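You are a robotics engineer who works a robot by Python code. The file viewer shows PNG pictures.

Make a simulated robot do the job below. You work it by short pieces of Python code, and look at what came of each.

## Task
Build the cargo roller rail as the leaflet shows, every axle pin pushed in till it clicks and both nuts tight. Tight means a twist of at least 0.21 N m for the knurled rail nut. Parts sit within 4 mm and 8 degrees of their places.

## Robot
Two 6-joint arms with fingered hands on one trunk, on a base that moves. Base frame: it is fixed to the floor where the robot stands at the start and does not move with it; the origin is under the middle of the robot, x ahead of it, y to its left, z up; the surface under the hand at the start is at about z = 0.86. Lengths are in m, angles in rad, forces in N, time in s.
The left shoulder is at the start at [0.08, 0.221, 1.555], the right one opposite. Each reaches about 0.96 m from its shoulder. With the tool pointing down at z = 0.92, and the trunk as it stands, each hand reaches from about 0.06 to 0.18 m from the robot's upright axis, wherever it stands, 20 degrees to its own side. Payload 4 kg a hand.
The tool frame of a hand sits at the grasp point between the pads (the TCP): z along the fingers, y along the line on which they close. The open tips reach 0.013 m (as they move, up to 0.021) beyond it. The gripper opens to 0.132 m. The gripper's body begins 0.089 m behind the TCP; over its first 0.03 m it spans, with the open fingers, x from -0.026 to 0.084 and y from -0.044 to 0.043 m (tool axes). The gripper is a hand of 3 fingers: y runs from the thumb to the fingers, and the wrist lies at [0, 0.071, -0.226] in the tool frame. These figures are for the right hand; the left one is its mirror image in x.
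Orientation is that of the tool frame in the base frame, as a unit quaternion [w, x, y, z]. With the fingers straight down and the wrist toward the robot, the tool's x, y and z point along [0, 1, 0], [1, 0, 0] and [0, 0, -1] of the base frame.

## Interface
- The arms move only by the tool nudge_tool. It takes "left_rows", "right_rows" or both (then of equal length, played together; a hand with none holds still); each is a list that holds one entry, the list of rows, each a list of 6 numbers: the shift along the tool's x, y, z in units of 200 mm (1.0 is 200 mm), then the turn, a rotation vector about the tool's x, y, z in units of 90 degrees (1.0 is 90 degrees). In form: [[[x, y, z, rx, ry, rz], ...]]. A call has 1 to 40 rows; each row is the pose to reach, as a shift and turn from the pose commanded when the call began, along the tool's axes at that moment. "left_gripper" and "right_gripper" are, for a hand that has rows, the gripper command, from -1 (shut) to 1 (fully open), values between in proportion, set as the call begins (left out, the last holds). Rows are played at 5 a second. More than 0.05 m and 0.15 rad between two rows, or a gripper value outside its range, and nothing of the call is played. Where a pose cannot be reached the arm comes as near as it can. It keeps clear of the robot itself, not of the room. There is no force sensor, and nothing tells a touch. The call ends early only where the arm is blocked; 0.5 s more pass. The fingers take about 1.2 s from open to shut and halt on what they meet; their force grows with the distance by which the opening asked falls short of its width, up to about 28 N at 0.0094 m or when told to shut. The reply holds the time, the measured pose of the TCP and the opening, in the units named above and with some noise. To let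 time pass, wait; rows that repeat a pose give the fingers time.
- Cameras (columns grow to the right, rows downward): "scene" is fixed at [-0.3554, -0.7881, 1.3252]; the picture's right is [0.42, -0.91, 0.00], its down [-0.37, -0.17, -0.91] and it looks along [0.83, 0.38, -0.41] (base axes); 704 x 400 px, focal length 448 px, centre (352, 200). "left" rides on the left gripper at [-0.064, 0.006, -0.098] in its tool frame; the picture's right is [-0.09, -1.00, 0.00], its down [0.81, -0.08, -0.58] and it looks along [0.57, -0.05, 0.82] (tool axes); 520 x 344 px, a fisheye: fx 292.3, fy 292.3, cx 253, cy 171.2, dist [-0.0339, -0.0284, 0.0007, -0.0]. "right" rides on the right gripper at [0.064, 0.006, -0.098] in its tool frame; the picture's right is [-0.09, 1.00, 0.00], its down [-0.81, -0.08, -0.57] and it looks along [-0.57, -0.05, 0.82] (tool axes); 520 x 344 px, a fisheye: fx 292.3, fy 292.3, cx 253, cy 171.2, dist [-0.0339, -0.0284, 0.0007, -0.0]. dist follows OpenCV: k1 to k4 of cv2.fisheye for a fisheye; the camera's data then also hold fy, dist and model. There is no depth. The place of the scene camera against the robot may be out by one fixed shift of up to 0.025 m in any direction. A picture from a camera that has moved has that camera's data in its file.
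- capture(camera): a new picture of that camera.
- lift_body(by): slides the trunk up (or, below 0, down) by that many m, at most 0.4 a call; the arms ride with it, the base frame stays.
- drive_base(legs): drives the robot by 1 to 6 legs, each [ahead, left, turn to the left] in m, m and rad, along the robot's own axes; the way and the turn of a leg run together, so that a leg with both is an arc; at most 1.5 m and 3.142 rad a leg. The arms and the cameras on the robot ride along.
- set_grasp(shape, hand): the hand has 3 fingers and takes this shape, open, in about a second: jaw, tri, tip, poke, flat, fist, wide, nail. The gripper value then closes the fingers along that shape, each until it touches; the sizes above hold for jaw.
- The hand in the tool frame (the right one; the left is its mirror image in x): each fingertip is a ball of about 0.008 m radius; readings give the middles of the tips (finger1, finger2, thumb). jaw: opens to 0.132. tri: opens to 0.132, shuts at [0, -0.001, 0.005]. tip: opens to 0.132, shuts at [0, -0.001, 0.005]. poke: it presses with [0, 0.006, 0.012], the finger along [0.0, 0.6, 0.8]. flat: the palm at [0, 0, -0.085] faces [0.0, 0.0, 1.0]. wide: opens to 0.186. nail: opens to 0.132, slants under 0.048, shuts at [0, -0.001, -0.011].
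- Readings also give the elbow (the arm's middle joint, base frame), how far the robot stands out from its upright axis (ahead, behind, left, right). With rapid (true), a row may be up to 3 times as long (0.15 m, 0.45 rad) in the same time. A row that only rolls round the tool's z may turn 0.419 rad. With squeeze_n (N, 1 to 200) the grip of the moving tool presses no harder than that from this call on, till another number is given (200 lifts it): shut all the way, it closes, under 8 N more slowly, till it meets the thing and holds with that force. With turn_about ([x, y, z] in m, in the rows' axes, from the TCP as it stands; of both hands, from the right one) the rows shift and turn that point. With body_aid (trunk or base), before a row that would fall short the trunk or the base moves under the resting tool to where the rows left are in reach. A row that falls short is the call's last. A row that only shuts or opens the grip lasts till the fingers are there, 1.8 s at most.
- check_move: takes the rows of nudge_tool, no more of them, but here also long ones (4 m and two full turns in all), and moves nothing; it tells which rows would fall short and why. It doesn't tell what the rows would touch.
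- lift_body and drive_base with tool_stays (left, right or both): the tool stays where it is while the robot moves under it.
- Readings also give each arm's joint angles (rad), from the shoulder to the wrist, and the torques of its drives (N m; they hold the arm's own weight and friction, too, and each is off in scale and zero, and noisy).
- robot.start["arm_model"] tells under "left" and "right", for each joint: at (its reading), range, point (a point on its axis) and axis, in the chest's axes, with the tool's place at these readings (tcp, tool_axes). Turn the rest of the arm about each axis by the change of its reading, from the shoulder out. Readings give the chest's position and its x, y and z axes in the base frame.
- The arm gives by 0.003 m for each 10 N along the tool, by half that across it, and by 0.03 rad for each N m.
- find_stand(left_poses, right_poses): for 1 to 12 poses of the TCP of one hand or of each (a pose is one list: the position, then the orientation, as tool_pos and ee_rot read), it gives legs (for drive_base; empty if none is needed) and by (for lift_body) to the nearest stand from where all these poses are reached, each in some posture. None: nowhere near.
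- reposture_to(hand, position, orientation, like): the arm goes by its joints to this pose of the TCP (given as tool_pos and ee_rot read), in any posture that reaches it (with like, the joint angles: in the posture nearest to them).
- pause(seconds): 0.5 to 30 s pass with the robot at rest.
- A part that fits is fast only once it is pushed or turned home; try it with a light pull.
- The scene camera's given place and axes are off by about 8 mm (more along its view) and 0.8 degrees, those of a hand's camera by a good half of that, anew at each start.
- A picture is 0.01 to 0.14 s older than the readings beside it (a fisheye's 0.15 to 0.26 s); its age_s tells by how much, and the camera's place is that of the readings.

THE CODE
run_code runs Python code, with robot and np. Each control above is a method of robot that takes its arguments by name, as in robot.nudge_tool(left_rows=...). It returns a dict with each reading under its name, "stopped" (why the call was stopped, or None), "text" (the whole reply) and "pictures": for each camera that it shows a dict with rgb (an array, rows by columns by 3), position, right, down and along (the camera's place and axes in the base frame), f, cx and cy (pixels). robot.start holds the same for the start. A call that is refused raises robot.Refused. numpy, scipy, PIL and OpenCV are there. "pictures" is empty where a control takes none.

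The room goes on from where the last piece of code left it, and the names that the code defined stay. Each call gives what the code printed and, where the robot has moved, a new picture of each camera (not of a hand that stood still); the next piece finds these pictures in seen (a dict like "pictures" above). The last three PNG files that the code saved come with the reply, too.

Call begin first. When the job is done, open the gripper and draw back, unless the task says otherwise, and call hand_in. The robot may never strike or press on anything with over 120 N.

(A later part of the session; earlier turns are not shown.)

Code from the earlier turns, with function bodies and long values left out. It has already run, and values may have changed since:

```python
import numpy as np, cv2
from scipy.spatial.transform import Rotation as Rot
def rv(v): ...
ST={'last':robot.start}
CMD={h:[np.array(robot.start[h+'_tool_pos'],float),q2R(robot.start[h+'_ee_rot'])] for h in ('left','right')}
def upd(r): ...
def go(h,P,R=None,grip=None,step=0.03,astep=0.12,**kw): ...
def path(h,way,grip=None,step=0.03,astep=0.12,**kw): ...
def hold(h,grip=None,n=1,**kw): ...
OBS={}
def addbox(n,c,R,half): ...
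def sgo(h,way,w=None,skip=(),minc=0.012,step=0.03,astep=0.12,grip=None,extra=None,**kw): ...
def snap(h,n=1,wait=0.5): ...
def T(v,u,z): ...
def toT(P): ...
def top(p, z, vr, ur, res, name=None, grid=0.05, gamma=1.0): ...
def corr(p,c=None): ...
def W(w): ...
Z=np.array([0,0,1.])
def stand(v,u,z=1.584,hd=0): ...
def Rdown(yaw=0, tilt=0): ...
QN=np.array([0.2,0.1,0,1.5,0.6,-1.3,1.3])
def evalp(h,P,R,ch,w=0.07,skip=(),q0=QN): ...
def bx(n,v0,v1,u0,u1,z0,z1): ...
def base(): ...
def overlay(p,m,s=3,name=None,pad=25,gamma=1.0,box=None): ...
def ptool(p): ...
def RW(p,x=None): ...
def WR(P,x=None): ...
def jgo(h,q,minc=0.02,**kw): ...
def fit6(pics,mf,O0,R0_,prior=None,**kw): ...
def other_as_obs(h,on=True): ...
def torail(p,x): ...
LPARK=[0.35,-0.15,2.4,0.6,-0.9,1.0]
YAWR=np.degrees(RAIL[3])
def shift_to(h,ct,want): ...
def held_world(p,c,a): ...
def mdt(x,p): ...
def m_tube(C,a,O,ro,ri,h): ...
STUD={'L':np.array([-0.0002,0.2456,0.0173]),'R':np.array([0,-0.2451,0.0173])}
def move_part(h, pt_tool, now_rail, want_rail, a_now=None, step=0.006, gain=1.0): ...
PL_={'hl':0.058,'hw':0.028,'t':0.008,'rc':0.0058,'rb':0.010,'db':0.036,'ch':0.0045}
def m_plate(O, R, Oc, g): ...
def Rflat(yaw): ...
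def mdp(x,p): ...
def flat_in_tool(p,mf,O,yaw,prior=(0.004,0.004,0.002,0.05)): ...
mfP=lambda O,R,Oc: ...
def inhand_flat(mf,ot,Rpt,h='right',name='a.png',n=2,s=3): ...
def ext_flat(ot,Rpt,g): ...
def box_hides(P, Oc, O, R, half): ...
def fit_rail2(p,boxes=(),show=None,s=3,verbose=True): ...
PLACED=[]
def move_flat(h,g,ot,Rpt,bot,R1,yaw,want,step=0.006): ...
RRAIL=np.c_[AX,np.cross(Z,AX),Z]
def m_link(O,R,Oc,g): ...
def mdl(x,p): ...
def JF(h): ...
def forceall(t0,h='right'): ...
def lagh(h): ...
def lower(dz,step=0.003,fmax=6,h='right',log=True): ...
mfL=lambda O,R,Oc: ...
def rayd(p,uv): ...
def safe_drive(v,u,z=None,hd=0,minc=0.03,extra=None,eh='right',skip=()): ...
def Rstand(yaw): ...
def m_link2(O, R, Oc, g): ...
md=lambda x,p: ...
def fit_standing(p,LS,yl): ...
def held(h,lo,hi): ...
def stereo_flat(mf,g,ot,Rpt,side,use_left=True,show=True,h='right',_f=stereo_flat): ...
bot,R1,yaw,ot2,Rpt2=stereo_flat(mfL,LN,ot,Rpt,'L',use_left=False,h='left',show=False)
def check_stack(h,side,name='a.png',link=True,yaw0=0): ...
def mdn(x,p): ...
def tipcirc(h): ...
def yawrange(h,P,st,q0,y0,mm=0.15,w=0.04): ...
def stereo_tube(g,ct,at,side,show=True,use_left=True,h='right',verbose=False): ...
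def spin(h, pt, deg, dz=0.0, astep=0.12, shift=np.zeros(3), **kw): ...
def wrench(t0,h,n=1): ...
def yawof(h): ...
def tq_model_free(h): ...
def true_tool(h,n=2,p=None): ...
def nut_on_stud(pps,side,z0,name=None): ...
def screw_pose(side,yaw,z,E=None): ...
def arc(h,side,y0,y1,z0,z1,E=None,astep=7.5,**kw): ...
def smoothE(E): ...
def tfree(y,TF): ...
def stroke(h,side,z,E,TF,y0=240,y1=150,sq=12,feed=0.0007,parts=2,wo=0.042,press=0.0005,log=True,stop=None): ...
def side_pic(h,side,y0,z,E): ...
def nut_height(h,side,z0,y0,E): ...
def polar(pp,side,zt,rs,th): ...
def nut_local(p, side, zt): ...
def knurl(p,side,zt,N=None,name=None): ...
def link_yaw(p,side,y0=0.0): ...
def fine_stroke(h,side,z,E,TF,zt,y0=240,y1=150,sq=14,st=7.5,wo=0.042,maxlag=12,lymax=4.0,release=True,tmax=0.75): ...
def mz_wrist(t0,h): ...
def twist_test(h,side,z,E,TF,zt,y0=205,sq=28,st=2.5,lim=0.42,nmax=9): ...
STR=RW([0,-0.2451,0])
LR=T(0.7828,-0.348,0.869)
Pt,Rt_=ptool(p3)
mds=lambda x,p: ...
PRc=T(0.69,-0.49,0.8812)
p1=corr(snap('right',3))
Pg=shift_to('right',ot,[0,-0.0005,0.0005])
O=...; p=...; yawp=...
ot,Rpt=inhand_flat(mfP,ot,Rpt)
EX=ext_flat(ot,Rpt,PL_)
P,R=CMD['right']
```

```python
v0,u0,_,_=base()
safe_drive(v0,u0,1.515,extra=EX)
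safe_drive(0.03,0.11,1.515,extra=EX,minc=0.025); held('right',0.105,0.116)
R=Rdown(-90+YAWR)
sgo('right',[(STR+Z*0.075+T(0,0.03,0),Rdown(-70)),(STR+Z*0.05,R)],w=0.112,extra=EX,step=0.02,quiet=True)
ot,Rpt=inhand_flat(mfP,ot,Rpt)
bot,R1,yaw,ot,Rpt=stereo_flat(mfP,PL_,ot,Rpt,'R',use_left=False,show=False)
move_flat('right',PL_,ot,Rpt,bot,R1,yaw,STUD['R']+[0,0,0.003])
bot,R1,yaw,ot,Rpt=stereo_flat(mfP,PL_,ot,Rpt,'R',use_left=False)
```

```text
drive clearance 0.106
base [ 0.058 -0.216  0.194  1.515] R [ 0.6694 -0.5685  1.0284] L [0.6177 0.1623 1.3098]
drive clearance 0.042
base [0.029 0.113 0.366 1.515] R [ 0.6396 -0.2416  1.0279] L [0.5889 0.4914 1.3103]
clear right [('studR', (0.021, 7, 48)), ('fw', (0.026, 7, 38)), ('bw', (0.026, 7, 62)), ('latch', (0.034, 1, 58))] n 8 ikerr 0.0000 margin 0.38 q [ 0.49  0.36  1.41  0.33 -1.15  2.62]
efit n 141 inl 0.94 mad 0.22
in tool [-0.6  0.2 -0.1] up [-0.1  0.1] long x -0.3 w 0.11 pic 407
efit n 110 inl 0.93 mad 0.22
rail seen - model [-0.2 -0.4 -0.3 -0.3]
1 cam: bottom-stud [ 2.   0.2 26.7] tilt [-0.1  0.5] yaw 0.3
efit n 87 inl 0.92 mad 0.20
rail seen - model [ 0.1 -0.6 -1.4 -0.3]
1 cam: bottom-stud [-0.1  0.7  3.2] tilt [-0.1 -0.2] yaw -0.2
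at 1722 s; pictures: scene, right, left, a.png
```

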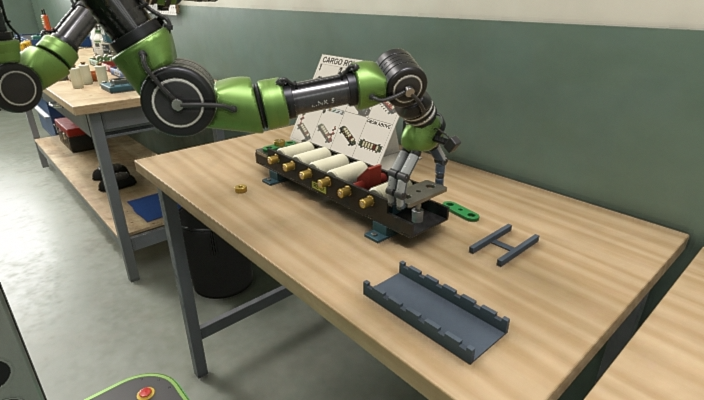

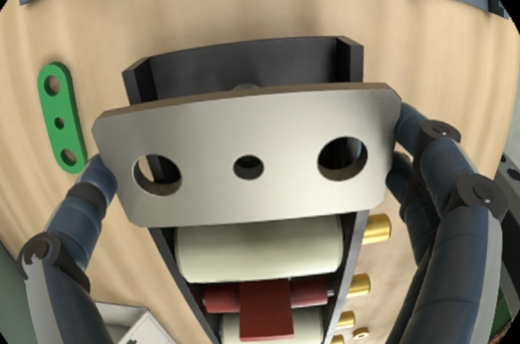

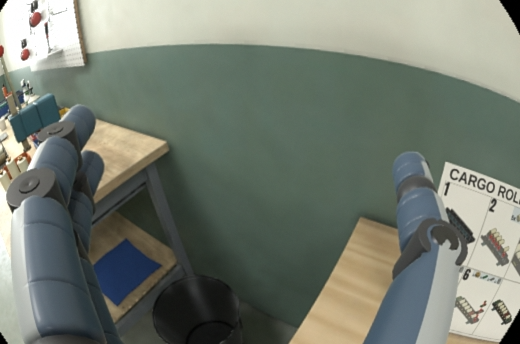

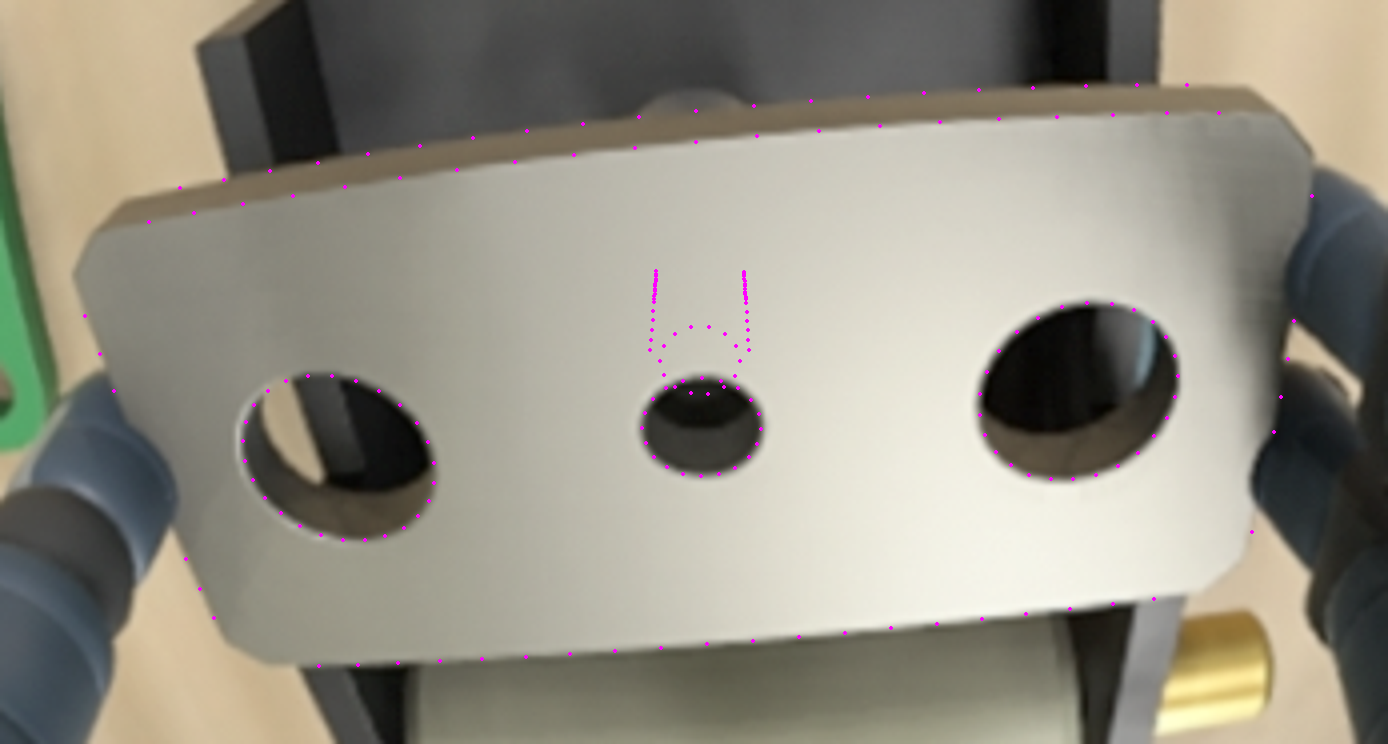

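```python
go('right',CMD['right'][0]+T(0.0001,-0.0006,0),quiet=True)
ok=lower(0.010,step=0.002,fmax=4)
bot,R1,yaw,ot2,Rpt2=stereo_flat(mfP,PL_,ot,Rpt,'R',use_left=False)
if ok and (bot-STUD['R'])[2]<-0.004:
    rem=bot[2]+0.0125
    ok=lower(rem-0.003,step=0.005,fmax=4.5)
    if ok: ok=lower(0.007,step=0.001,fmax=3.0)
    bot,R1,yaw,ot2,Rpt2=stereo_flat(mfP,PL_,ot,Rpt,'R',use_left=False)
    print(bot)
```

```text
2.0 [ 0.1 -0.1  0.7] [-0.7 -1.1 -1.6]
4.0 [ 0.9 -0.  -0.7] [ 0.4  0.3 -0.7]
6.0 [ 0.7  0.2 -1.2] [-0.4 -1.9 -0.2]
8.0 [-1.6 -0.6  1.2] [ 0.2 -0.9 -1.3]
10.0 [-1.7 -0.6  0.5] [ 0.1 -0.3 -1.3]
efit n 77 inl 0.91 mad 0.30
rail seen - model [ 0.6 -0.9 -0.3 -0.2]
1 cam: bottom-stud [-0.3  0.1 -6.4] tilt [-0.  -0.2] yaw -0.2
4.1 [ 2.7 -0.1 -0.4] [-0.3 -0.3 -1. ]
8.1 [2.4 1.1 0.1] [-1.6  0.3 -1.9]
12.2 [ 0.7  0.1 -0.4] [-0.6 -0.3 -1.1]
16.3 [ 0.3 -0.   0.2] [-1.6  0.2 -1.8]
20.4 [ 1.   1.4 -0. ] [-0.6 -1.4 -1.2]
1.0 [ 0.1 -1.3  0.2] [-0.6 -1.4 -1.9]
2.0 [ 1.8 -0.6  0.2] [-0.6 -2.  -1.6]
3.0 [ 2.5 -0.4 -1.7] [-0.8 -2.  -2.3]
4.0 [ 1.6 -1.8 -3.8] [-1.3 -1.1 -2.4]
force!
efit n 75 inl 0.76 mad 0.32
rail seen - model [-0.3 -0.6 -1.1 -0.3]
1 cam: bottom-stud [ -0.2   0.9 -29.6] tilt [ 0.4 -0.3] yaw -0.2
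[-0.0004 -0.2441 -0.0123]
at 1732 s; pictures: scene, right, a.png
```

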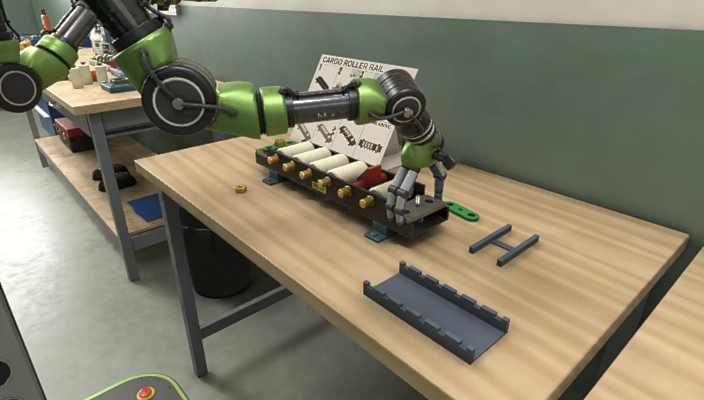

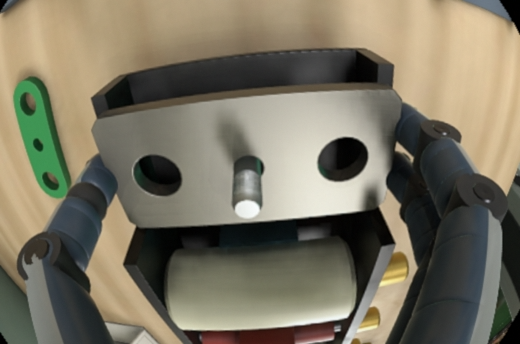

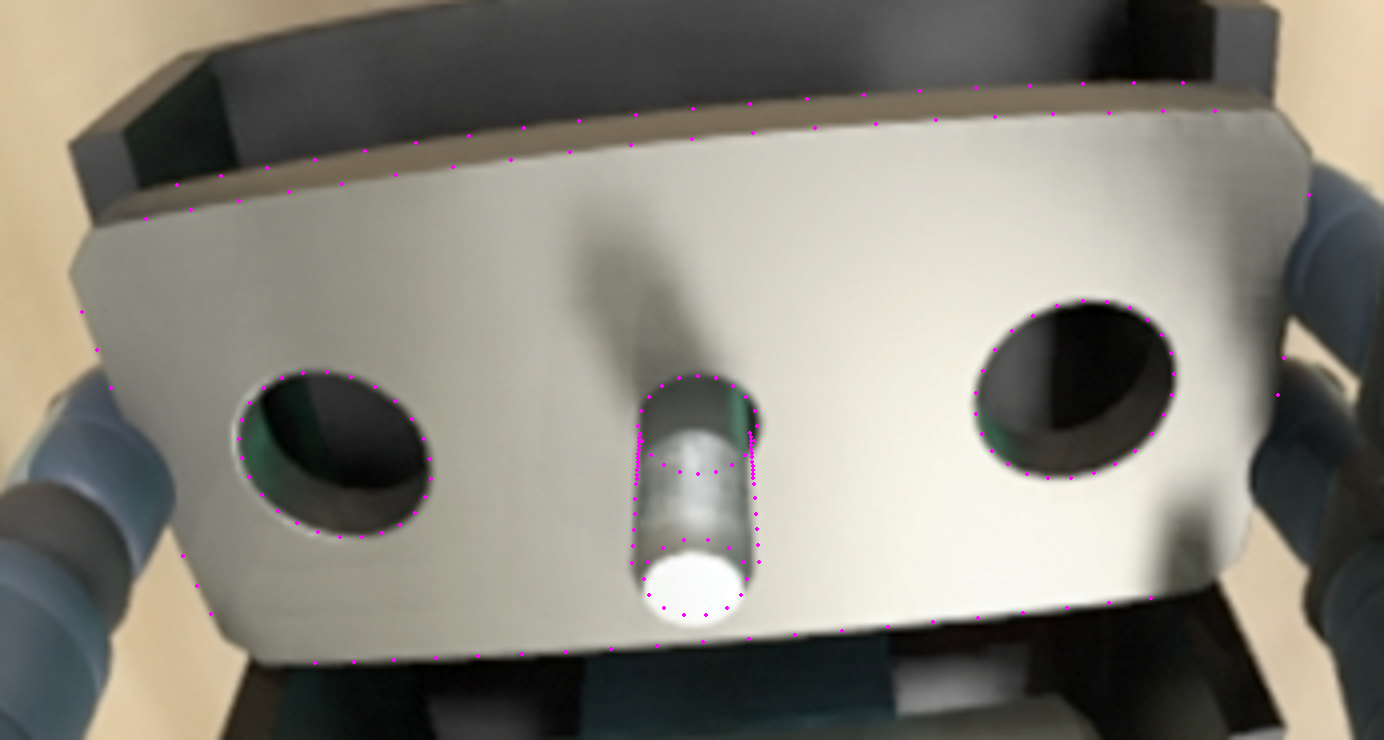

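```python
hold('right',1,5,quiet=True)
go('right',CMD['right'][0]+Z*0.06,step=0.01,quiet=True)
PLACED.append((RW([0,-0.245,-0.0086]),RRAIL,np.array([0.058,0.028,0.0039])+0.001))
addbox('plR',RW([0,-0.245,-0.0086]),RRAIL,np.array([0.058,0.028,0.0039]))
p=corr(snap('right',2))
pp=torail(p,fit_rail2(p,PLACED))
r_=fit6([pp],mfP,RW([0,-0.245,-0.0047]),RRAIL,prior=(0.002,0.002,0.002,0.03,0.03,0.03))
print(WR(r_[0]),np.round(np.degrees(Rot.from_matrix(RRAIL.T@r_[1]).as_rotvec()),1))
SR=T(0.69,-0.495,0.8825)
for st in [(0.19,0.10,1.46),(0.2,0.11,1.48),(0.16,0.11,1.46),(0.08,0.22,1.42)]:
    print(st,[evalp('right',P_,Rdown(y_),stand(*st),w=0.05,q0=np.array([0.5,0.4,0,1.3,0.3,-1.1,2.6]),skip=('linkR','table','plateR')) for P_,y_ in ((LR+Z*0.05,-99.2),(LR-Z*0.01,-99.2),(SR,-90))])
```

```text
efit n 145 inl 0.90 mad 0.25
rail seen - model [ 0.3 -0.9 -1.1 -0.3]
efit n 147 inl 0.96 mad 0.20
[-0.0006 -0.2449 -0.0045] [ 0.5 -0.1 -0.4]
(0.19, 0.1, 1.46) [(array([ 0.45,  0.32,  1.44,  0.21, -1.09,  2.82]), np.float64(0.18), 0.039), (array([ 0.45,  0.32,  1.26,  0.23, -0.92,  2.77]), np.float64(0.23), 0.032), (array([ 0.81,  0.37,  1.26,  0.53, -1.17,  2.23]), np.float64(0.77), 0.09)]
(0.2, 0.11, 1.48) [(array([ 0.48,  0.3 ,  1.4 ,  0.23, -1.05,  2.78]), np.float64(0.22), 0.039), (array([ 0.48,  0.31,  1.21,  0.26, -0.88,  2.72]), np.float64(0.28), 0.032), (array([ 0.84,  0.38,  1.19,  0.56, -1.13,  2.17]), np.float64(0.83), 0.09)]
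(0.16, 0.11, 1.46) [(array([ 0.44,  0.41,  1.3 ,  0.21, -1.05,  2.82]), np.float64(0.18), 0.039), (array([ 0.44,  0.42,  1.11,  0.24, -0.87,  2.77]), np.float64(0.23), 0.032), (array([ 0.79,  0.46,  1.12,  0.53, -1.11,  2.23]), np.float64(0.77), 0.09)]
(0.08, 0.22, 1.42) [(array([ 0.54,  0.88,  0.6 ,  0.32, -0.85,  2.62]), np.float64(0.38), 0.039), None, None]
at 1736 s; pictures: scene, right
```

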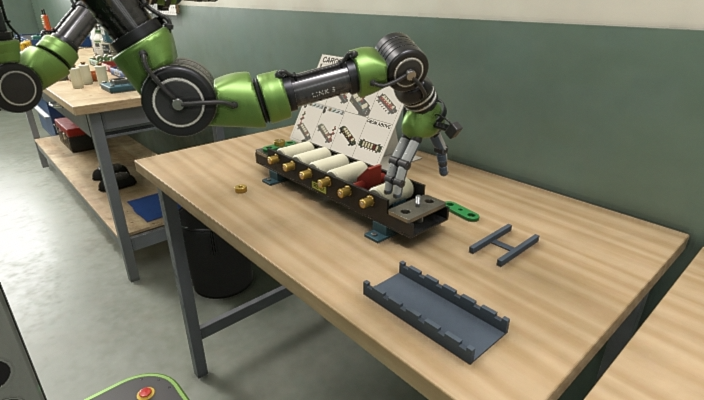

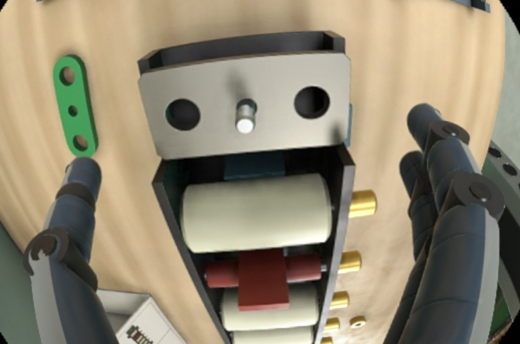

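```python
go('right',CMD['right'][0]+Z*0.03,quiet=True)
safe_drive(0.18,0.105,1.48,minc=0.015)
R=Rdown(-99.2)
sgo('right',[(np.r_[LR[:2],0.96],R)],w=0.132,minc=0.015)
r=robot.set_grasp(shape='nail',hand='right'); upd(r)
hold('right',W(0.044),4,quiet=True); print(ST['last']['right_fingertips'])
go('right',LR+Z*0.025,R,step=0.015,quiet=True)
p=corr(snap('right',3))
O,yawl,ot,Rpt,m=flat_in_tool(p,mfL,LR,80.8); print(toT(O),yawl,ot,np.round(Rpt,3))
overlay(p,m,3,'a.png',pad=60)
```

```text
drive clearance 0.016
base [0.18  0.101 0.08  1.48 ] R [ 0.7764 -0.361   0.9802] L [0.7397 0.4806 1.2753]
clear right [('bw', (0.018, 1, 9)), ('plR', (0.027, 1, 0)), ('bwl', (0.033, 1, 0)), ('R5', (0.039, 1, 9))] n 2 ikerr 0.0000 margin 0.17 q [ 0.45  0.35  1.46  0.2  -1.14  2.84]
right t1742 P [ 0.5752 -0.6332  0.9615] err mm [-0.6  1.1  1.5] deg [-0.  -0.2  0.2] w 0.13 q [ 0.45  0.33  1.49  0.2  -1.15  2.83]
[[0.0122, 0.0299, -0.0098], [-0.0125, 0.0296, -0.0093], [0.0002, -0.0308, -0.0122]]
efit n 128 inl 0.97 mad 0.19
[ 0.7826 -0.3503  0.8687] 80.96025994820421 [0.0012 0.0011 0.0254] [[-1.    -0.002  0.003]
 [-0.002  1.    -0.002]
 [-0.003 -0.002 -1.   ]]
at 1747 s; pictures: scene, right, left, a.png
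```

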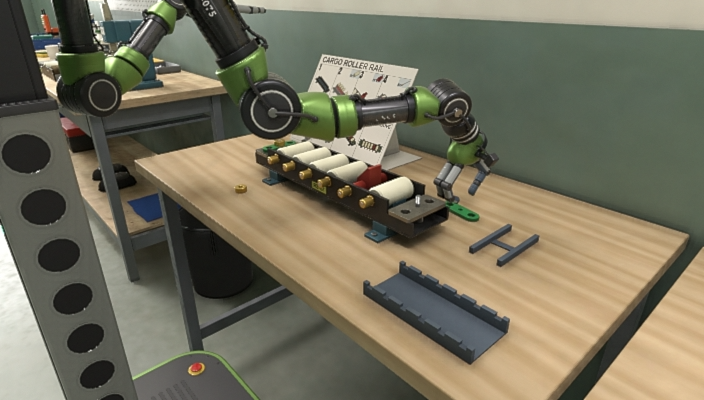

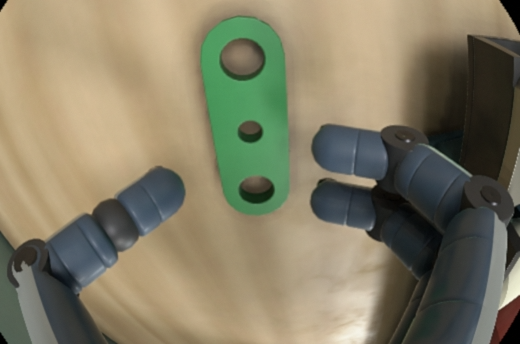

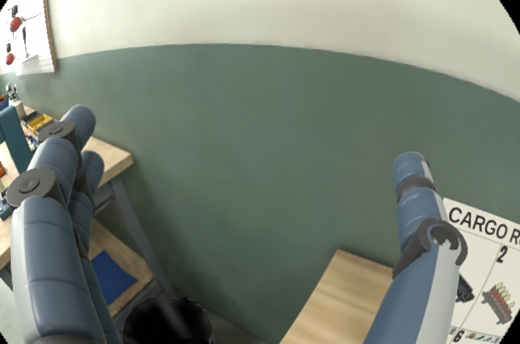

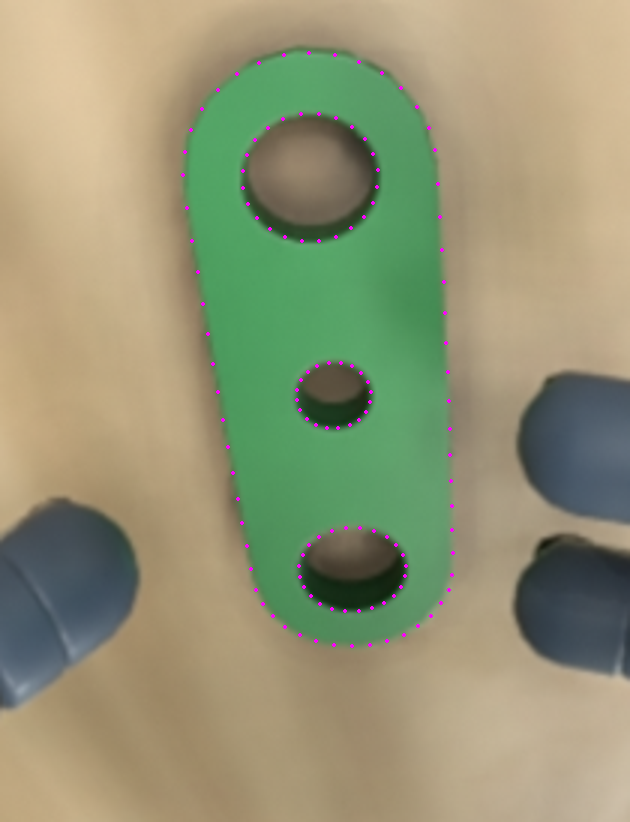

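```python
P=shift_to('right',ot,[0,0,0.0254]); R=Rdown(yawl-180)
R=rv(R[:,0]*np.radians(-2.0))@R; print(np.round(toT(R[:,1]),3))
assert R[2,1]>0
go('right',P,R,quiet=True)
lower(0.031,step=0.008,fmax=4)
lower(0.008,step=0.001,fmax=2.5)
p=corr(snap('right',2))
O,yawl,ot,Rpt,m=flat_in_tool(p,mfL,O,yawl); print(toT(O),yawl,ot)
overlay(p,m,3,'b.png',pad=60)
hold('right',-1,6,squeeze_n=6,quiet=True)
print(ST['last']['right_grip_width'],ST['last']['right_fingertips'])
ot,Rpt=inhand_flat(mfL,ot,Rpt)
go('right',CMD['right'][0]+Z*0.008,step=0.004,quiet=True)
ot,Rpt=inhand_flat(mfL,ot,Rpt); print(ST['last']['right_fingertips'])
```

```text
[-0.987  0.157  0.035]
7.8 [ 1.6 -0.1 -1.7] [ 0.7 -0.2  0.4]
15.5 [ 1.2 -0.4 -1.1] [ 0.5 -1.5 -0.8]
23.2 [ 1.2 -0.4 -0.6] [-0.7 -0.6 -1.6]
31.0 [ 0.6 -0.2 -0.2] [-0.1 -2.4 -1.1]
1.0 [ 0.5 -0.3 -1.3] [ 0.6 -1.1 -0.3]
2.0 [0.1 0.  0.2] [-0.2 -1.5  0.9]
3.0 [ 0.3 -0.4 -1.6] [-0.4 -1.5  0.1]
4.0 [ 0.1  0.2 -0. ] [-0.4 -1.1 -0.2]
5.0 [ 0.   0.3 -2.4] [-0.5 -1.3 -1.1]
6.0 [ 0.1  1.4 -3.2] [-0.2 -0.6 -2.3]
force!
efit n 128 inl 0.93 mad 0.18
[ 0.7828 -0.348   0.8688] 80.99413952625756 [ 0.0004  0.0003 -0.0095]
0.0307 [[0.0117, 0.023, -0.012], [-0.0123, 0.023, -0.0109], [-0.0001, -0.0234, -0.0125]]
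efit n 126 inl 0.90 mad 0.27
in tool [  0.7  -0.5 -10.1] up [-0.3  2.2] long x -57.3 w 0.0307 pic 415
efit n 126 inl 0.88 mad 0.24
in tool [ 0.6 -0.4 -9.5] up [-0.   2.2] long x -57.3 w 0.0306 pic 416
[[0.0117, 0.023, -0.012], [-0.0123, 0.023, -0.0109], [-0.0001, -0.0234, -0.0125]]
at 1758 s; pictures: scene, right, b.png, a.png
```

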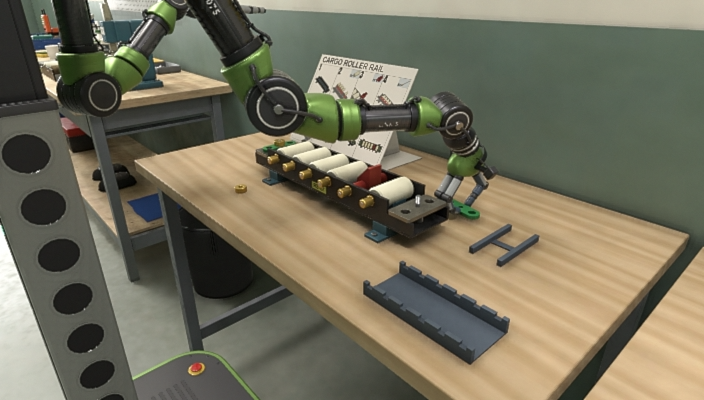

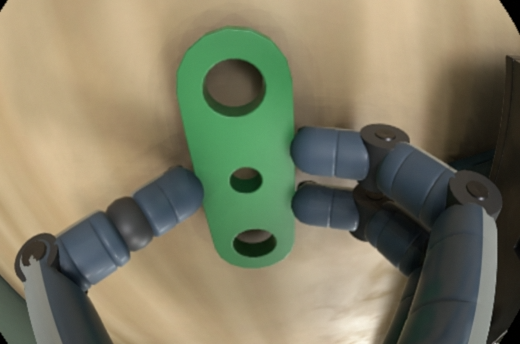

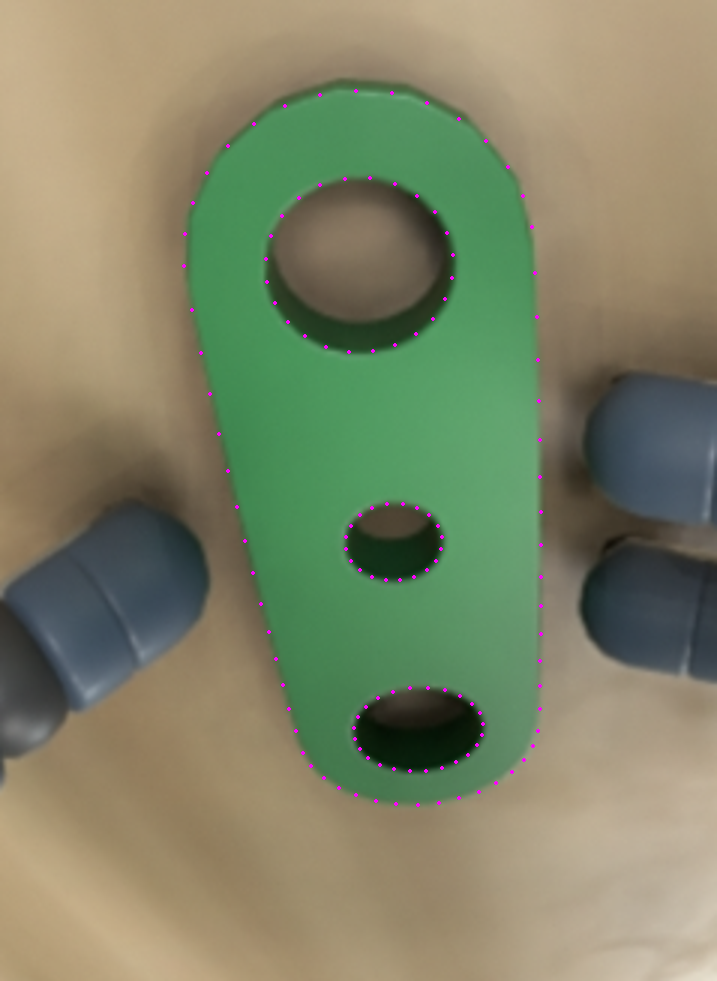

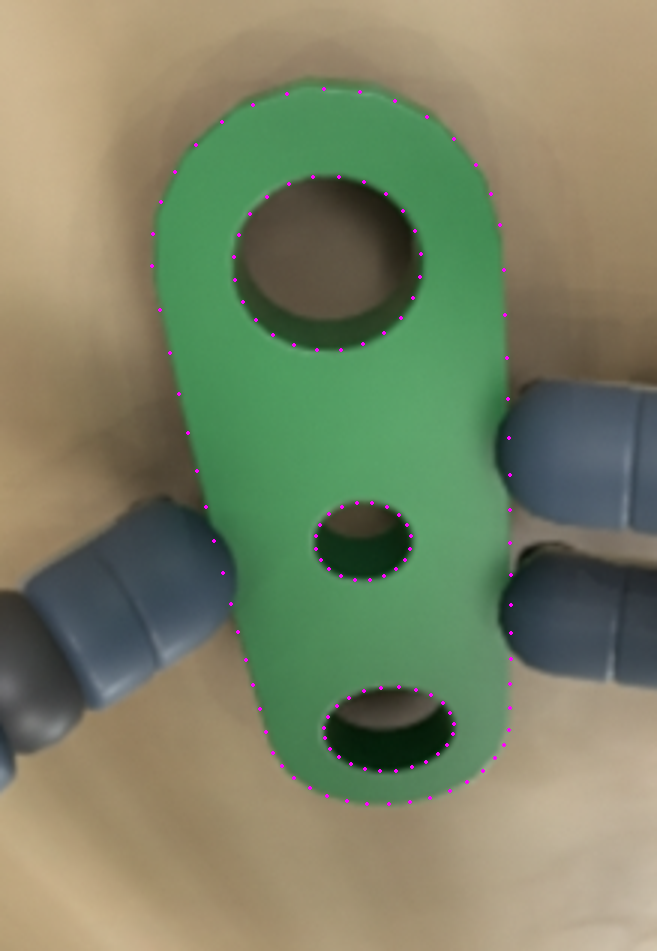

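```python
OBS.pop('linkR',None)
P,R=CMD['right']
Rn=rv(Z*np.radians(89.7-yawl))@R
P1=P+Z*0.014
path('right',[(P1,R),(np.r_[T(0.775,-0.47,0)[:2],P1[2]],R),(np.r_[T(0.686,-0.495,0)[:2],P1[2]],Rn)],step=0.008,quiet=True); held('right',0.027,0.036)
ot,Rpt=inhand_flat(mfL,ot,Rpt)
p=corr(snap('right',2)); top(p,0.8735,(0.63,0.78),(-0.57,-0.42),0.0002,'b.png',grid=0.01)
Pt,Rt_=ptool(p); print(toT(Pt+Rt_@ot))
```

```text
Traceback (most recent call last):
  File "code201", line 5, in <module>
    path('right',[(P1,R),(np.r_[T(0.775,-0.47,0)[:2],P1[2]],R),(np.r_[T(0.686,-0.495,0)[:2],P1[2]],Rn)],step=0.008,quiet=True); held('right',0.027,0.036)
                                                                                                                                ~~~~^^^^^^^^^^^^^^^^^^^^^
  File "code164", line 3, in held
    if not lo<w<hi: raise RuntimeError('grip width %.4f'%w)
                    ^^^^^^^^^^^^^^^^^^^^^^^^^^^^^^^^^^^^^^^
RuntimeError: grip width 0.0141
at 1765 s; pictures: scene, right
```

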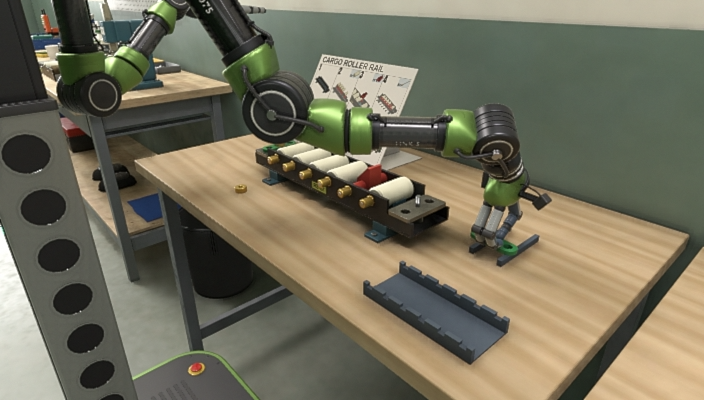

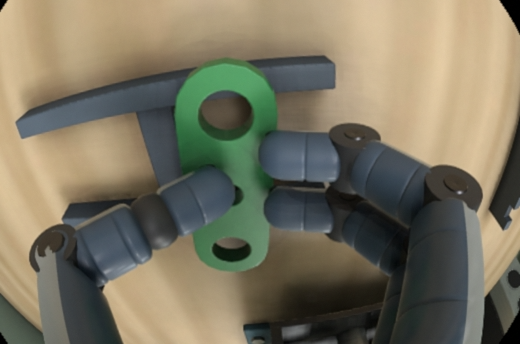

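```python
hold('right',W(0.03),2,quiet=True)
go('right',CMD['right'][0]+Z*0.08,step=0.012,quiet=True)
r=robot.set_grasp(shape='jaw',hand='right'); upd(r)
hold('right',W(0.064),3,quiet=True)
sgo('right',[(T(0.692,-0.495,0.8825+0.04),Rdown(-90))],w=0.064,minc=0.015)
p=corr(snap('right',3))
top(p,0.8825,(0.63,0.78),(-0.57,-0.42),0.0002,'b.png',grid=0.01)
```

```text
clear right [('plateR', (0.034, 1, 18)), ('table', (0.049, 1, 18)), ('floor', (0.093, 1, 9)), ('bwl', (0.094, 1, 9))] n 2 ikerr 0.0000 margin 0.70 q [ 0.8   0.39  1.28  0.52 -1.2   2.27]
right t1773 P [ 0.433  -0.7315  0.9246] err mm [-0.4  0.7  2.1] deg [-0.1 -0.1  0.1] w 0.0642 q [ 0.81  0.38  1.31  0.52 -1.21  2.27]
at 1774 s; pictures: scene, right, b.png
```

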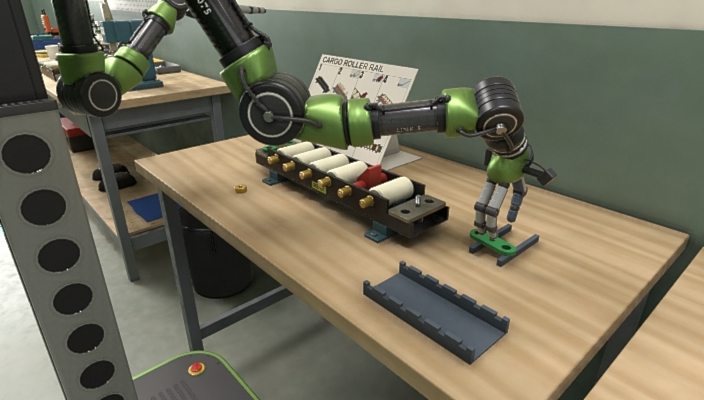

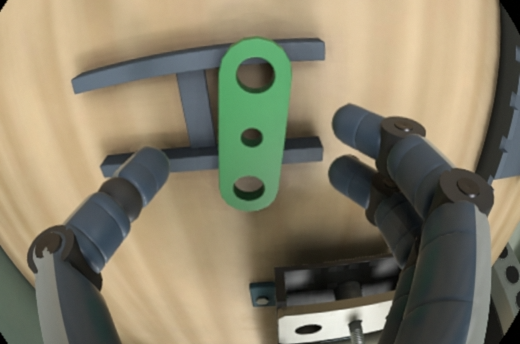

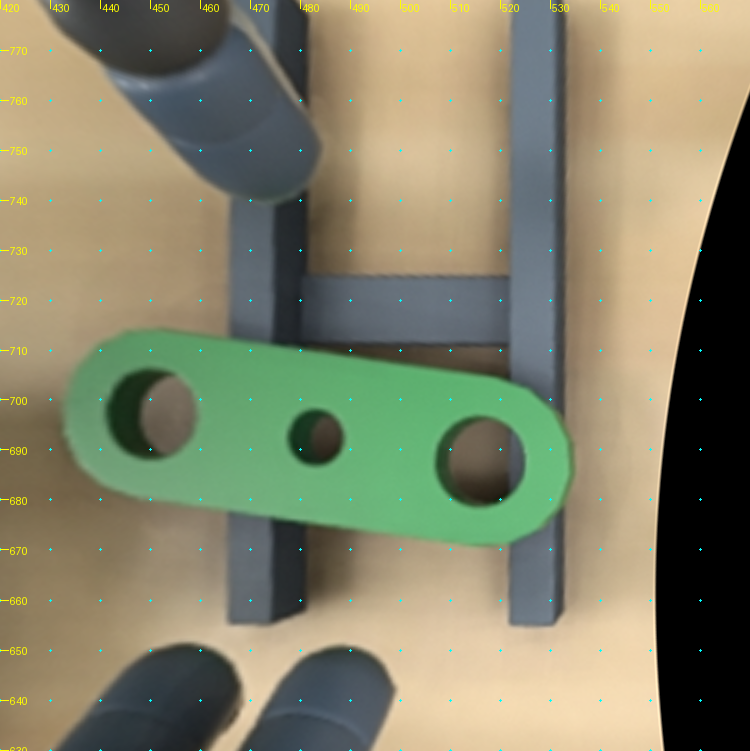

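```python
O,yawl,ot,Rpt,m=flat_in_tool(p,mfL,T(0.6925,-0.483,0.8828),81.8,prior=(0.004,0.004,0.003,0.05)); print(toT(O),yawl,ot)
R=Rdown(yawl-180); Pt,Rt_=ptool(p); dP=CMD['right'][0]-Pt
Pg=O+dP-R@np.array([-0.011,0,0.0125])
hold('right',W(0.046),3,quiet=True)
sgo('right',[(np.r_[Pg[:2],CMD['right'][0][2]-0.01],R),(Pg,R)],w=0.046,minc=0.003,step=0.008,skip=('plateR',),quiet=True)
p=corr(snap('right',3))
O,yawl,ot,Rpt,m=flat_in_tool(p,mfL,O,yawl); print(toT(O),yawl,ot,np.round(Rpt[:,0],3))
go('right',shift_to('right',ot,[-0.011,0,ot[2]]),quiet=True)
ok=lower(ot[2]-0.0008,step=0.004,fmax=4)
p=corr(snap('right',2))
O,yawl,ot,Rpt,m=flat_in_tool(p,mfL,O,yawl); print(ot)
overlay(p,m,3,'b.png',pad=60)
assert ok and abs(ot[2]-0.0008)<0.0013
hold('right',-1,5,squeeze_n=18,quiet=True)
print(ST['last']['right_grip_width'],ST['last']['right_fingertips'])
go('right',CMD['right'][0]+Z*0.01,step=0.004,quiet=True)
ot,Rpt=inhand_flat(mfL,ot,Rpt)
```

```text
efit n 128 inl 0.98 mad 0.17
[ 0.6925 -0.4836  0.8833] 81.72633828230322 [-0.0106  0.0008  0.0415]
clear right [('table', (0.02, 4, 18)), ('floor', (0.085, 4, 12)), ('bwl', (0.088, 1, 9)), ('plR', (0.088, 4, 15))] n 5 ikerr 0.0000 margin 0.59 q [ 0.79  0.37  1.23  0.46 -1.06  2.38]
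efit n 133 inl 0.98 mad 0.20
[ 0.6914 -0.4846  0.8828] 81.68524117413945 [-0.0109  0.0002  0.0115] [-1.    -0.004  0.002]
3.6 [ 0.8 -0.2 -0.7] [-1.5 -1.  -0.2]
7.2 [ 1.2 -0.4 -0.8] [-0.8 -1.3 -0.7]
10.7 [ 1.  -0.7 -1. ] [-0.5 -0.8 -1.7]
efit n 134 inl 0.99 mad 0.19
[-0.0109  0.0003  0.0011]
0.0305 [[0.012, 0.0241, 0.0041], [-0.0114, 0.0223, 0.0046], [0.0, -0.0222, 0.003]]
efit n 130 inl 0.98 mad 0.18
in tool [-10.8   1.3   0. ] up [-0.7  1.9] long x -57.3 w 0.0305 pic 420
at 1783 s; pictures: scene, right, b.png, a.png
```

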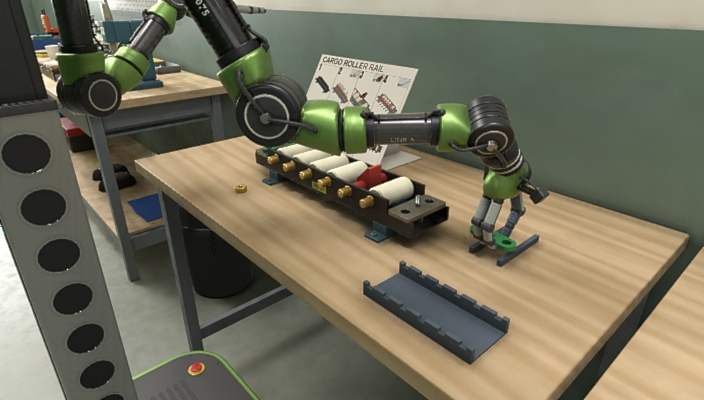

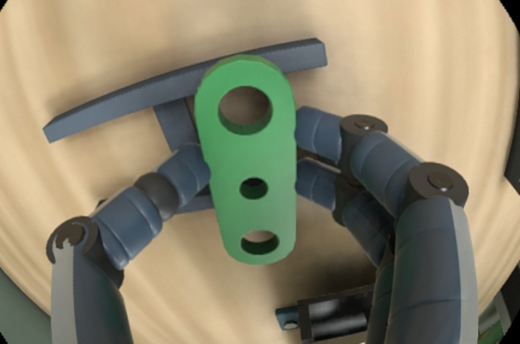

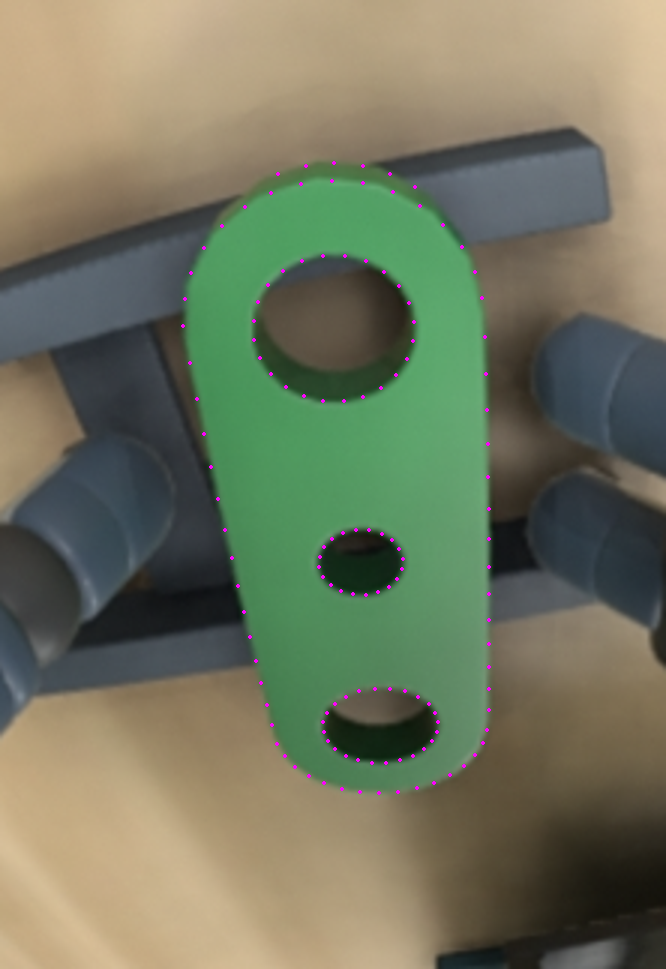

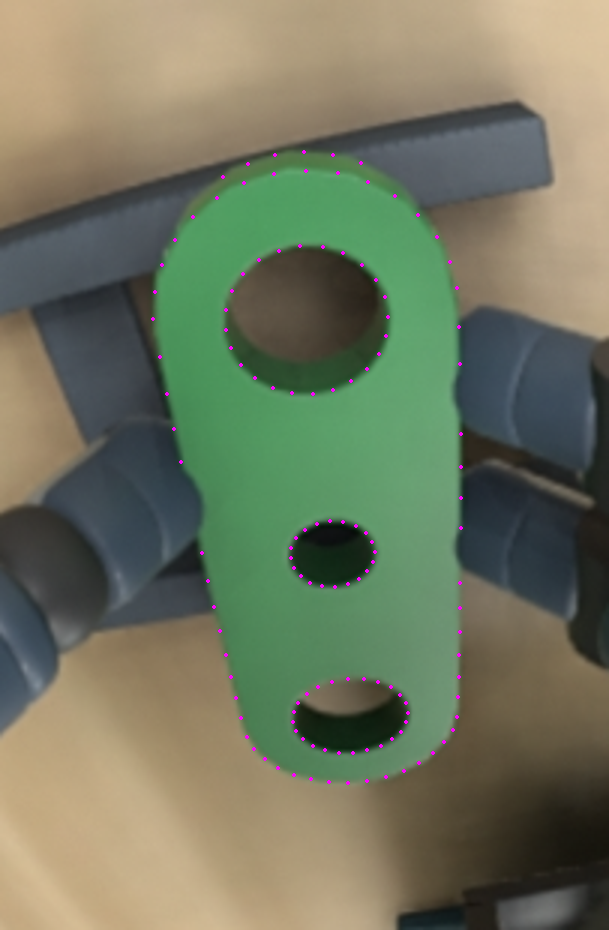

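```python
import inspect, types
fn=[k for k,v in globals().items() if isinstance(v,types.FunctionType)]
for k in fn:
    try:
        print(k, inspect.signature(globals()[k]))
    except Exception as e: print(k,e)
print(ot,Rpt)
p=robot.capture(camera='right')
from PIL import Image
print(type(p), p.keys())
```

```text
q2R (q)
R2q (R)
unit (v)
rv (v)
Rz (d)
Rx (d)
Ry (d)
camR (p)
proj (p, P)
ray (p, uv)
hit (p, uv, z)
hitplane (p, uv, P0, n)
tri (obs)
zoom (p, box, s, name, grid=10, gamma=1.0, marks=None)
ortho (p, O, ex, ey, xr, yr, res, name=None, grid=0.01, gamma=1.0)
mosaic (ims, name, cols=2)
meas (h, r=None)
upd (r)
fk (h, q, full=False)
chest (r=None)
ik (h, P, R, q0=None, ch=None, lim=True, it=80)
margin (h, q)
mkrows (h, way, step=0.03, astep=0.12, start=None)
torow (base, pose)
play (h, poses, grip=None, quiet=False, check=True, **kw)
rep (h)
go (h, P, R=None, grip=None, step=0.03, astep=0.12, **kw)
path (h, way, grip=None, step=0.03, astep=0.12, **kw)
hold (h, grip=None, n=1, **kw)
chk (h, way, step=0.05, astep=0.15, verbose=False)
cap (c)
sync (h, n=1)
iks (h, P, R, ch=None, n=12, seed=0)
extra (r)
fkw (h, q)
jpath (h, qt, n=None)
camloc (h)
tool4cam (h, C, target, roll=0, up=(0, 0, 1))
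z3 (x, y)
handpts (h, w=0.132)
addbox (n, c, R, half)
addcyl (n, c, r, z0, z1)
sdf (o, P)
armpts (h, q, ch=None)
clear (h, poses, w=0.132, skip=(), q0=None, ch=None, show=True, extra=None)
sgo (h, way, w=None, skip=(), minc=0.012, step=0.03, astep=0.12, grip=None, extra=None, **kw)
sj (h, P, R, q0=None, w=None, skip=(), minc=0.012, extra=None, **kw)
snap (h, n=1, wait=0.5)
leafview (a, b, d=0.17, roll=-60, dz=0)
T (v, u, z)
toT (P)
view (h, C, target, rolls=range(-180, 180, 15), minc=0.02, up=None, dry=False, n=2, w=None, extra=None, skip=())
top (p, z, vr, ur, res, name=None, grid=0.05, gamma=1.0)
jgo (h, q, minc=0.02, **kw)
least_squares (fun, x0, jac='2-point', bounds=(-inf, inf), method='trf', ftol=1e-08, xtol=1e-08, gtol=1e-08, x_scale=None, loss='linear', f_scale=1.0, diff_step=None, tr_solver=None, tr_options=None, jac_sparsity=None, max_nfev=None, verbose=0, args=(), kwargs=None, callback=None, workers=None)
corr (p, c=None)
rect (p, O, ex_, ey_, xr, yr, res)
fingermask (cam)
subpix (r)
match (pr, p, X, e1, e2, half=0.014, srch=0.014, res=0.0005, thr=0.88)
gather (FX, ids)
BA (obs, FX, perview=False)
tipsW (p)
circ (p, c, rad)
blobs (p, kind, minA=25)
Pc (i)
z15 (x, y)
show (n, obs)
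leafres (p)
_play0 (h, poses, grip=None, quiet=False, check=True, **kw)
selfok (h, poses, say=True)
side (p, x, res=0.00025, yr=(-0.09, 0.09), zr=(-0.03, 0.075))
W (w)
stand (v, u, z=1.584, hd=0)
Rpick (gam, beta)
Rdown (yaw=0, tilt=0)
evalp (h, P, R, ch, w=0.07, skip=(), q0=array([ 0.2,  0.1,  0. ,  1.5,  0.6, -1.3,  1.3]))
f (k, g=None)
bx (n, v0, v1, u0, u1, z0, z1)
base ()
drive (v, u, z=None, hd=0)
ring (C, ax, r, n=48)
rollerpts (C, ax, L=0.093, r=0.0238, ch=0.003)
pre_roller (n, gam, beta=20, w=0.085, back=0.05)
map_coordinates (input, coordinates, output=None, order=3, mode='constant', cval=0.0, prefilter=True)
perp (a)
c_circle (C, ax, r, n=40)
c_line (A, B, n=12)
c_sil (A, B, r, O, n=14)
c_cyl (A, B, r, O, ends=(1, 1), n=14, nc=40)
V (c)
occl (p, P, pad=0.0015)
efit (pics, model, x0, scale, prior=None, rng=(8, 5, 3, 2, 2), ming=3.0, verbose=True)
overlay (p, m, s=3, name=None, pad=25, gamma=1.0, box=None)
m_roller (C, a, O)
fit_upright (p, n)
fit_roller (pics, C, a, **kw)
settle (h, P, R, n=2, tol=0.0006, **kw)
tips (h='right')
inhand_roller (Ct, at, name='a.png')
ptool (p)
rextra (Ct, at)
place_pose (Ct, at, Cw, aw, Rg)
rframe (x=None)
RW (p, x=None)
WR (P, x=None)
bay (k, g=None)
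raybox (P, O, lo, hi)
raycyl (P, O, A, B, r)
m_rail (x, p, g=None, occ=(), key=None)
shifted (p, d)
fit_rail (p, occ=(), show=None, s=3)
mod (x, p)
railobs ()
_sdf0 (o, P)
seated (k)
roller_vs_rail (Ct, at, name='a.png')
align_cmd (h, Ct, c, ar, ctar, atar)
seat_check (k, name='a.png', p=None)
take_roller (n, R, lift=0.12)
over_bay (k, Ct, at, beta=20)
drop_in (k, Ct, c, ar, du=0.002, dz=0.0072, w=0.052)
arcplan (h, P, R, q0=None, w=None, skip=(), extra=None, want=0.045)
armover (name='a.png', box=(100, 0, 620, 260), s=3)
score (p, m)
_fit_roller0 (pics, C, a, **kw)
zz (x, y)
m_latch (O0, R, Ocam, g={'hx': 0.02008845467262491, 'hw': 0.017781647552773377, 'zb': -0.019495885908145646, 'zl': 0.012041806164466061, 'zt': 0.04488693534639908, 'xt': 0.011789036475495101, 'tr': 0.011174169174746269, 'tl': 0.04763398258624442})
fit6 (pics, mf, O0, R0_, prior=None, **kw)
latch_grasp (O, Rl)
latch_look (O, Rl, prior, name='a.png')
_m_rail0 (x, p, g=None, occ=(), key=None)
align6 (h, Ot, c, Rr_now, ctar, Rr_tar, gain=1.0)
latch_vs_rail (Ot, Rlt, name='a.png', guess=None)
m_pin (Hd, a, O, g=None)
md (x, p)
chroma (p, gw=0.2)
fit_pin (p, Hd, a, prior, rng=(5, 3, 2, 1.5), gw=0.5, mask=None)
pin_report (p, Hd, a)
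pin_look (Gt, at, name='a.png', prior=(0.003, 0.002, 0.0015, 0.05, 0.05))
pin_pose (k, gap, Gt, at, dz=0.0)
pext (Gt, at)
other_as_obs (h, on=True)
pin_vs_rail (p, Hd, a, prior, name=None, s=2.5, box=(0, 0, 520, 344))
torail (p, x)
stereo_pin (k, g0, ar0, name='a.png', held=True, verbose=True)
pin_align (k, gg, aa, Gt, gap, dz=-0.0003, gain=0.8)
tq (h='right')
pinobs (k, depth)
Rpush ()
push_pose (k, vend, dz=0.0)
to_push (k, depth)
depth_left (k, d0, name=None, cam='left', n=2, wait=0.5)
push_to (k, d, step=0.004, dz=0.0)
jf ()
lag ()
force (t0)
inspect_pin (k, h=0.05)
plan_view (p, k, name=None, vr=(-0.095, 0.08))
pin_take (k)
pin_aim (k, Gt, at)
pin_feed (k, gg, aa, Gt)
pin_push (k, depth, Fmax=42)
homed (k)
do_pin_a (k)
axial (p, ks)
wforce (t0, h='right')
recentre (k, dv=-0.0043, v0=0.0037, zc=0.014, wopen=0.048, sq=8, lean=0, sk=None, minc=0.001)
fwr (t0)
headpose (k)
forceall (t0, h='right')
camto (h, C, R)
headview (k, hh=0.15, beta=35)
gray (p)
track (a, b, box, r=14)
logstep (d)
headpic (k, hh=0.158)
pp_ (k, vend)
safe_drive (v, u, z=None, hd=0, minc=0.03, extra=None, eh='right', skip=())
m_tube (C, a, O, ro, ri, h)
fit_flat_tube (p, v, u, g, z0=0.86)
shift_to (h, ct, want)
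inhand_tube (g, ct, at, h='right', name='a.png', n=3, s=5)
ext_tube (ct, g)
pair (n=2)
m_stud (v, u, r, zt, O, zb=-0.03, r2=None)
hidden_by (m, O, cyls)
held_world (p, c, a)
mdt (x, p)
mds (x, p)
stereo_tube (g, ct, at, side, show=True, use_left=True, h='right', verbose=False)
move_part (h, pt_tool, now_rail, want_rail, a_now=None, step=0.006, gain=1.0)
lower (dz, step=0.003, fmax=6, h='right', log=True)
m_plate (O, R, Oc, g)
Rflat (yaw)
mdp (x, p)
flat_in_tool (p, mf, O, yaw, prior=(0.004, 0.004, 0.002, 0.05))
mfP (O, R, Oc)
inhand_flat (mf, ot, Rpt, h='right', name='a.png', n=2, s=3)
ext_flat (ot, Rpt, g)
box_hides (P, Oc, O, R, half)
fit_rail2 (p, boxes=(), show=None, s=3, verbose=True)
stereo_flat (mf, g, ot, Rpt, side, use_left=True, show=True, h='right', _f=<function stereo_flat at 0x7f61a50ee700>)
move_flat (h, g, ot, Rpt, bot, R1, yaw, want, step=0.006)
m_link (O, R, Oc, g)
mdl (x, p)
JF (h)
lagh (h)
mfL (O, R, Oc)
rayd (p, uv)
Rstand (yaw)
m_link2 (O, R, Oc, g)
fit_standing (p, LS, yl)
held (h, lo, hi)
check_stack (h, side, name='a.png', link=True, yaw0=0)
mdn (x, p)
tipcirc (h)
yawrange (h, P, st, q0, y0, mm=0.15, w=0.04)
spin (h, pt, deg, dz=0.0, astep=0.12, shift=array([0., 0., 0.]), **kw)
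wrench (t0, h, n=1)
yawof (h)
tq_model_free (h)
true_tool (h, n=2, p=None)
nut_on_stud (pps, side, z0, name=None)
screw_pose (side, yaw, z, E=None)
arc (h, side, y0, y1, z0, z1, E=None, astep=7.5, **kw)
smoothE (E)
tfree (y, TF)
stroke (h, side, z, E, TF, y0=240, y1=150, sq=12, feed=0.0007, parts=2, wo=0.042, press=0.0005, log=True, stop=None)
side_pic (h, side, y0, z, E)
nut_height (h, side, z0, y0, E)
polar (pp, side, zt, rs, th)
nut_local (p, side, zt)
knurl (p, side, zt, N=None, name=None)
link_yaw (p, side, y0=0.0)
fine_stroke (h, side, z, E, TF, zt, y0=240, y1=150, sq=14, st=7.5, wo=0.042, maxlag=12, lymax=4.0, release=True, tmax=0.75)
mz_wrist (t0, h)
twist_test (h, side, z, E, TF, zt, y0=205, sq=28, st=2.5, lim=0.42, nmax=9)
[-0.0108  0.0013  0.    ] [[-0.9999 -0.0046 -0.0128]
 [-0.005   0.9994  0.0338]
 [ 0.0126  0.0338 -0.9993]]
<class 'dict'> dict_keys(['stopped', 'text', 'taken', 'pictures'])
at 1783 s; pictures: none, as the robot has not moved
```

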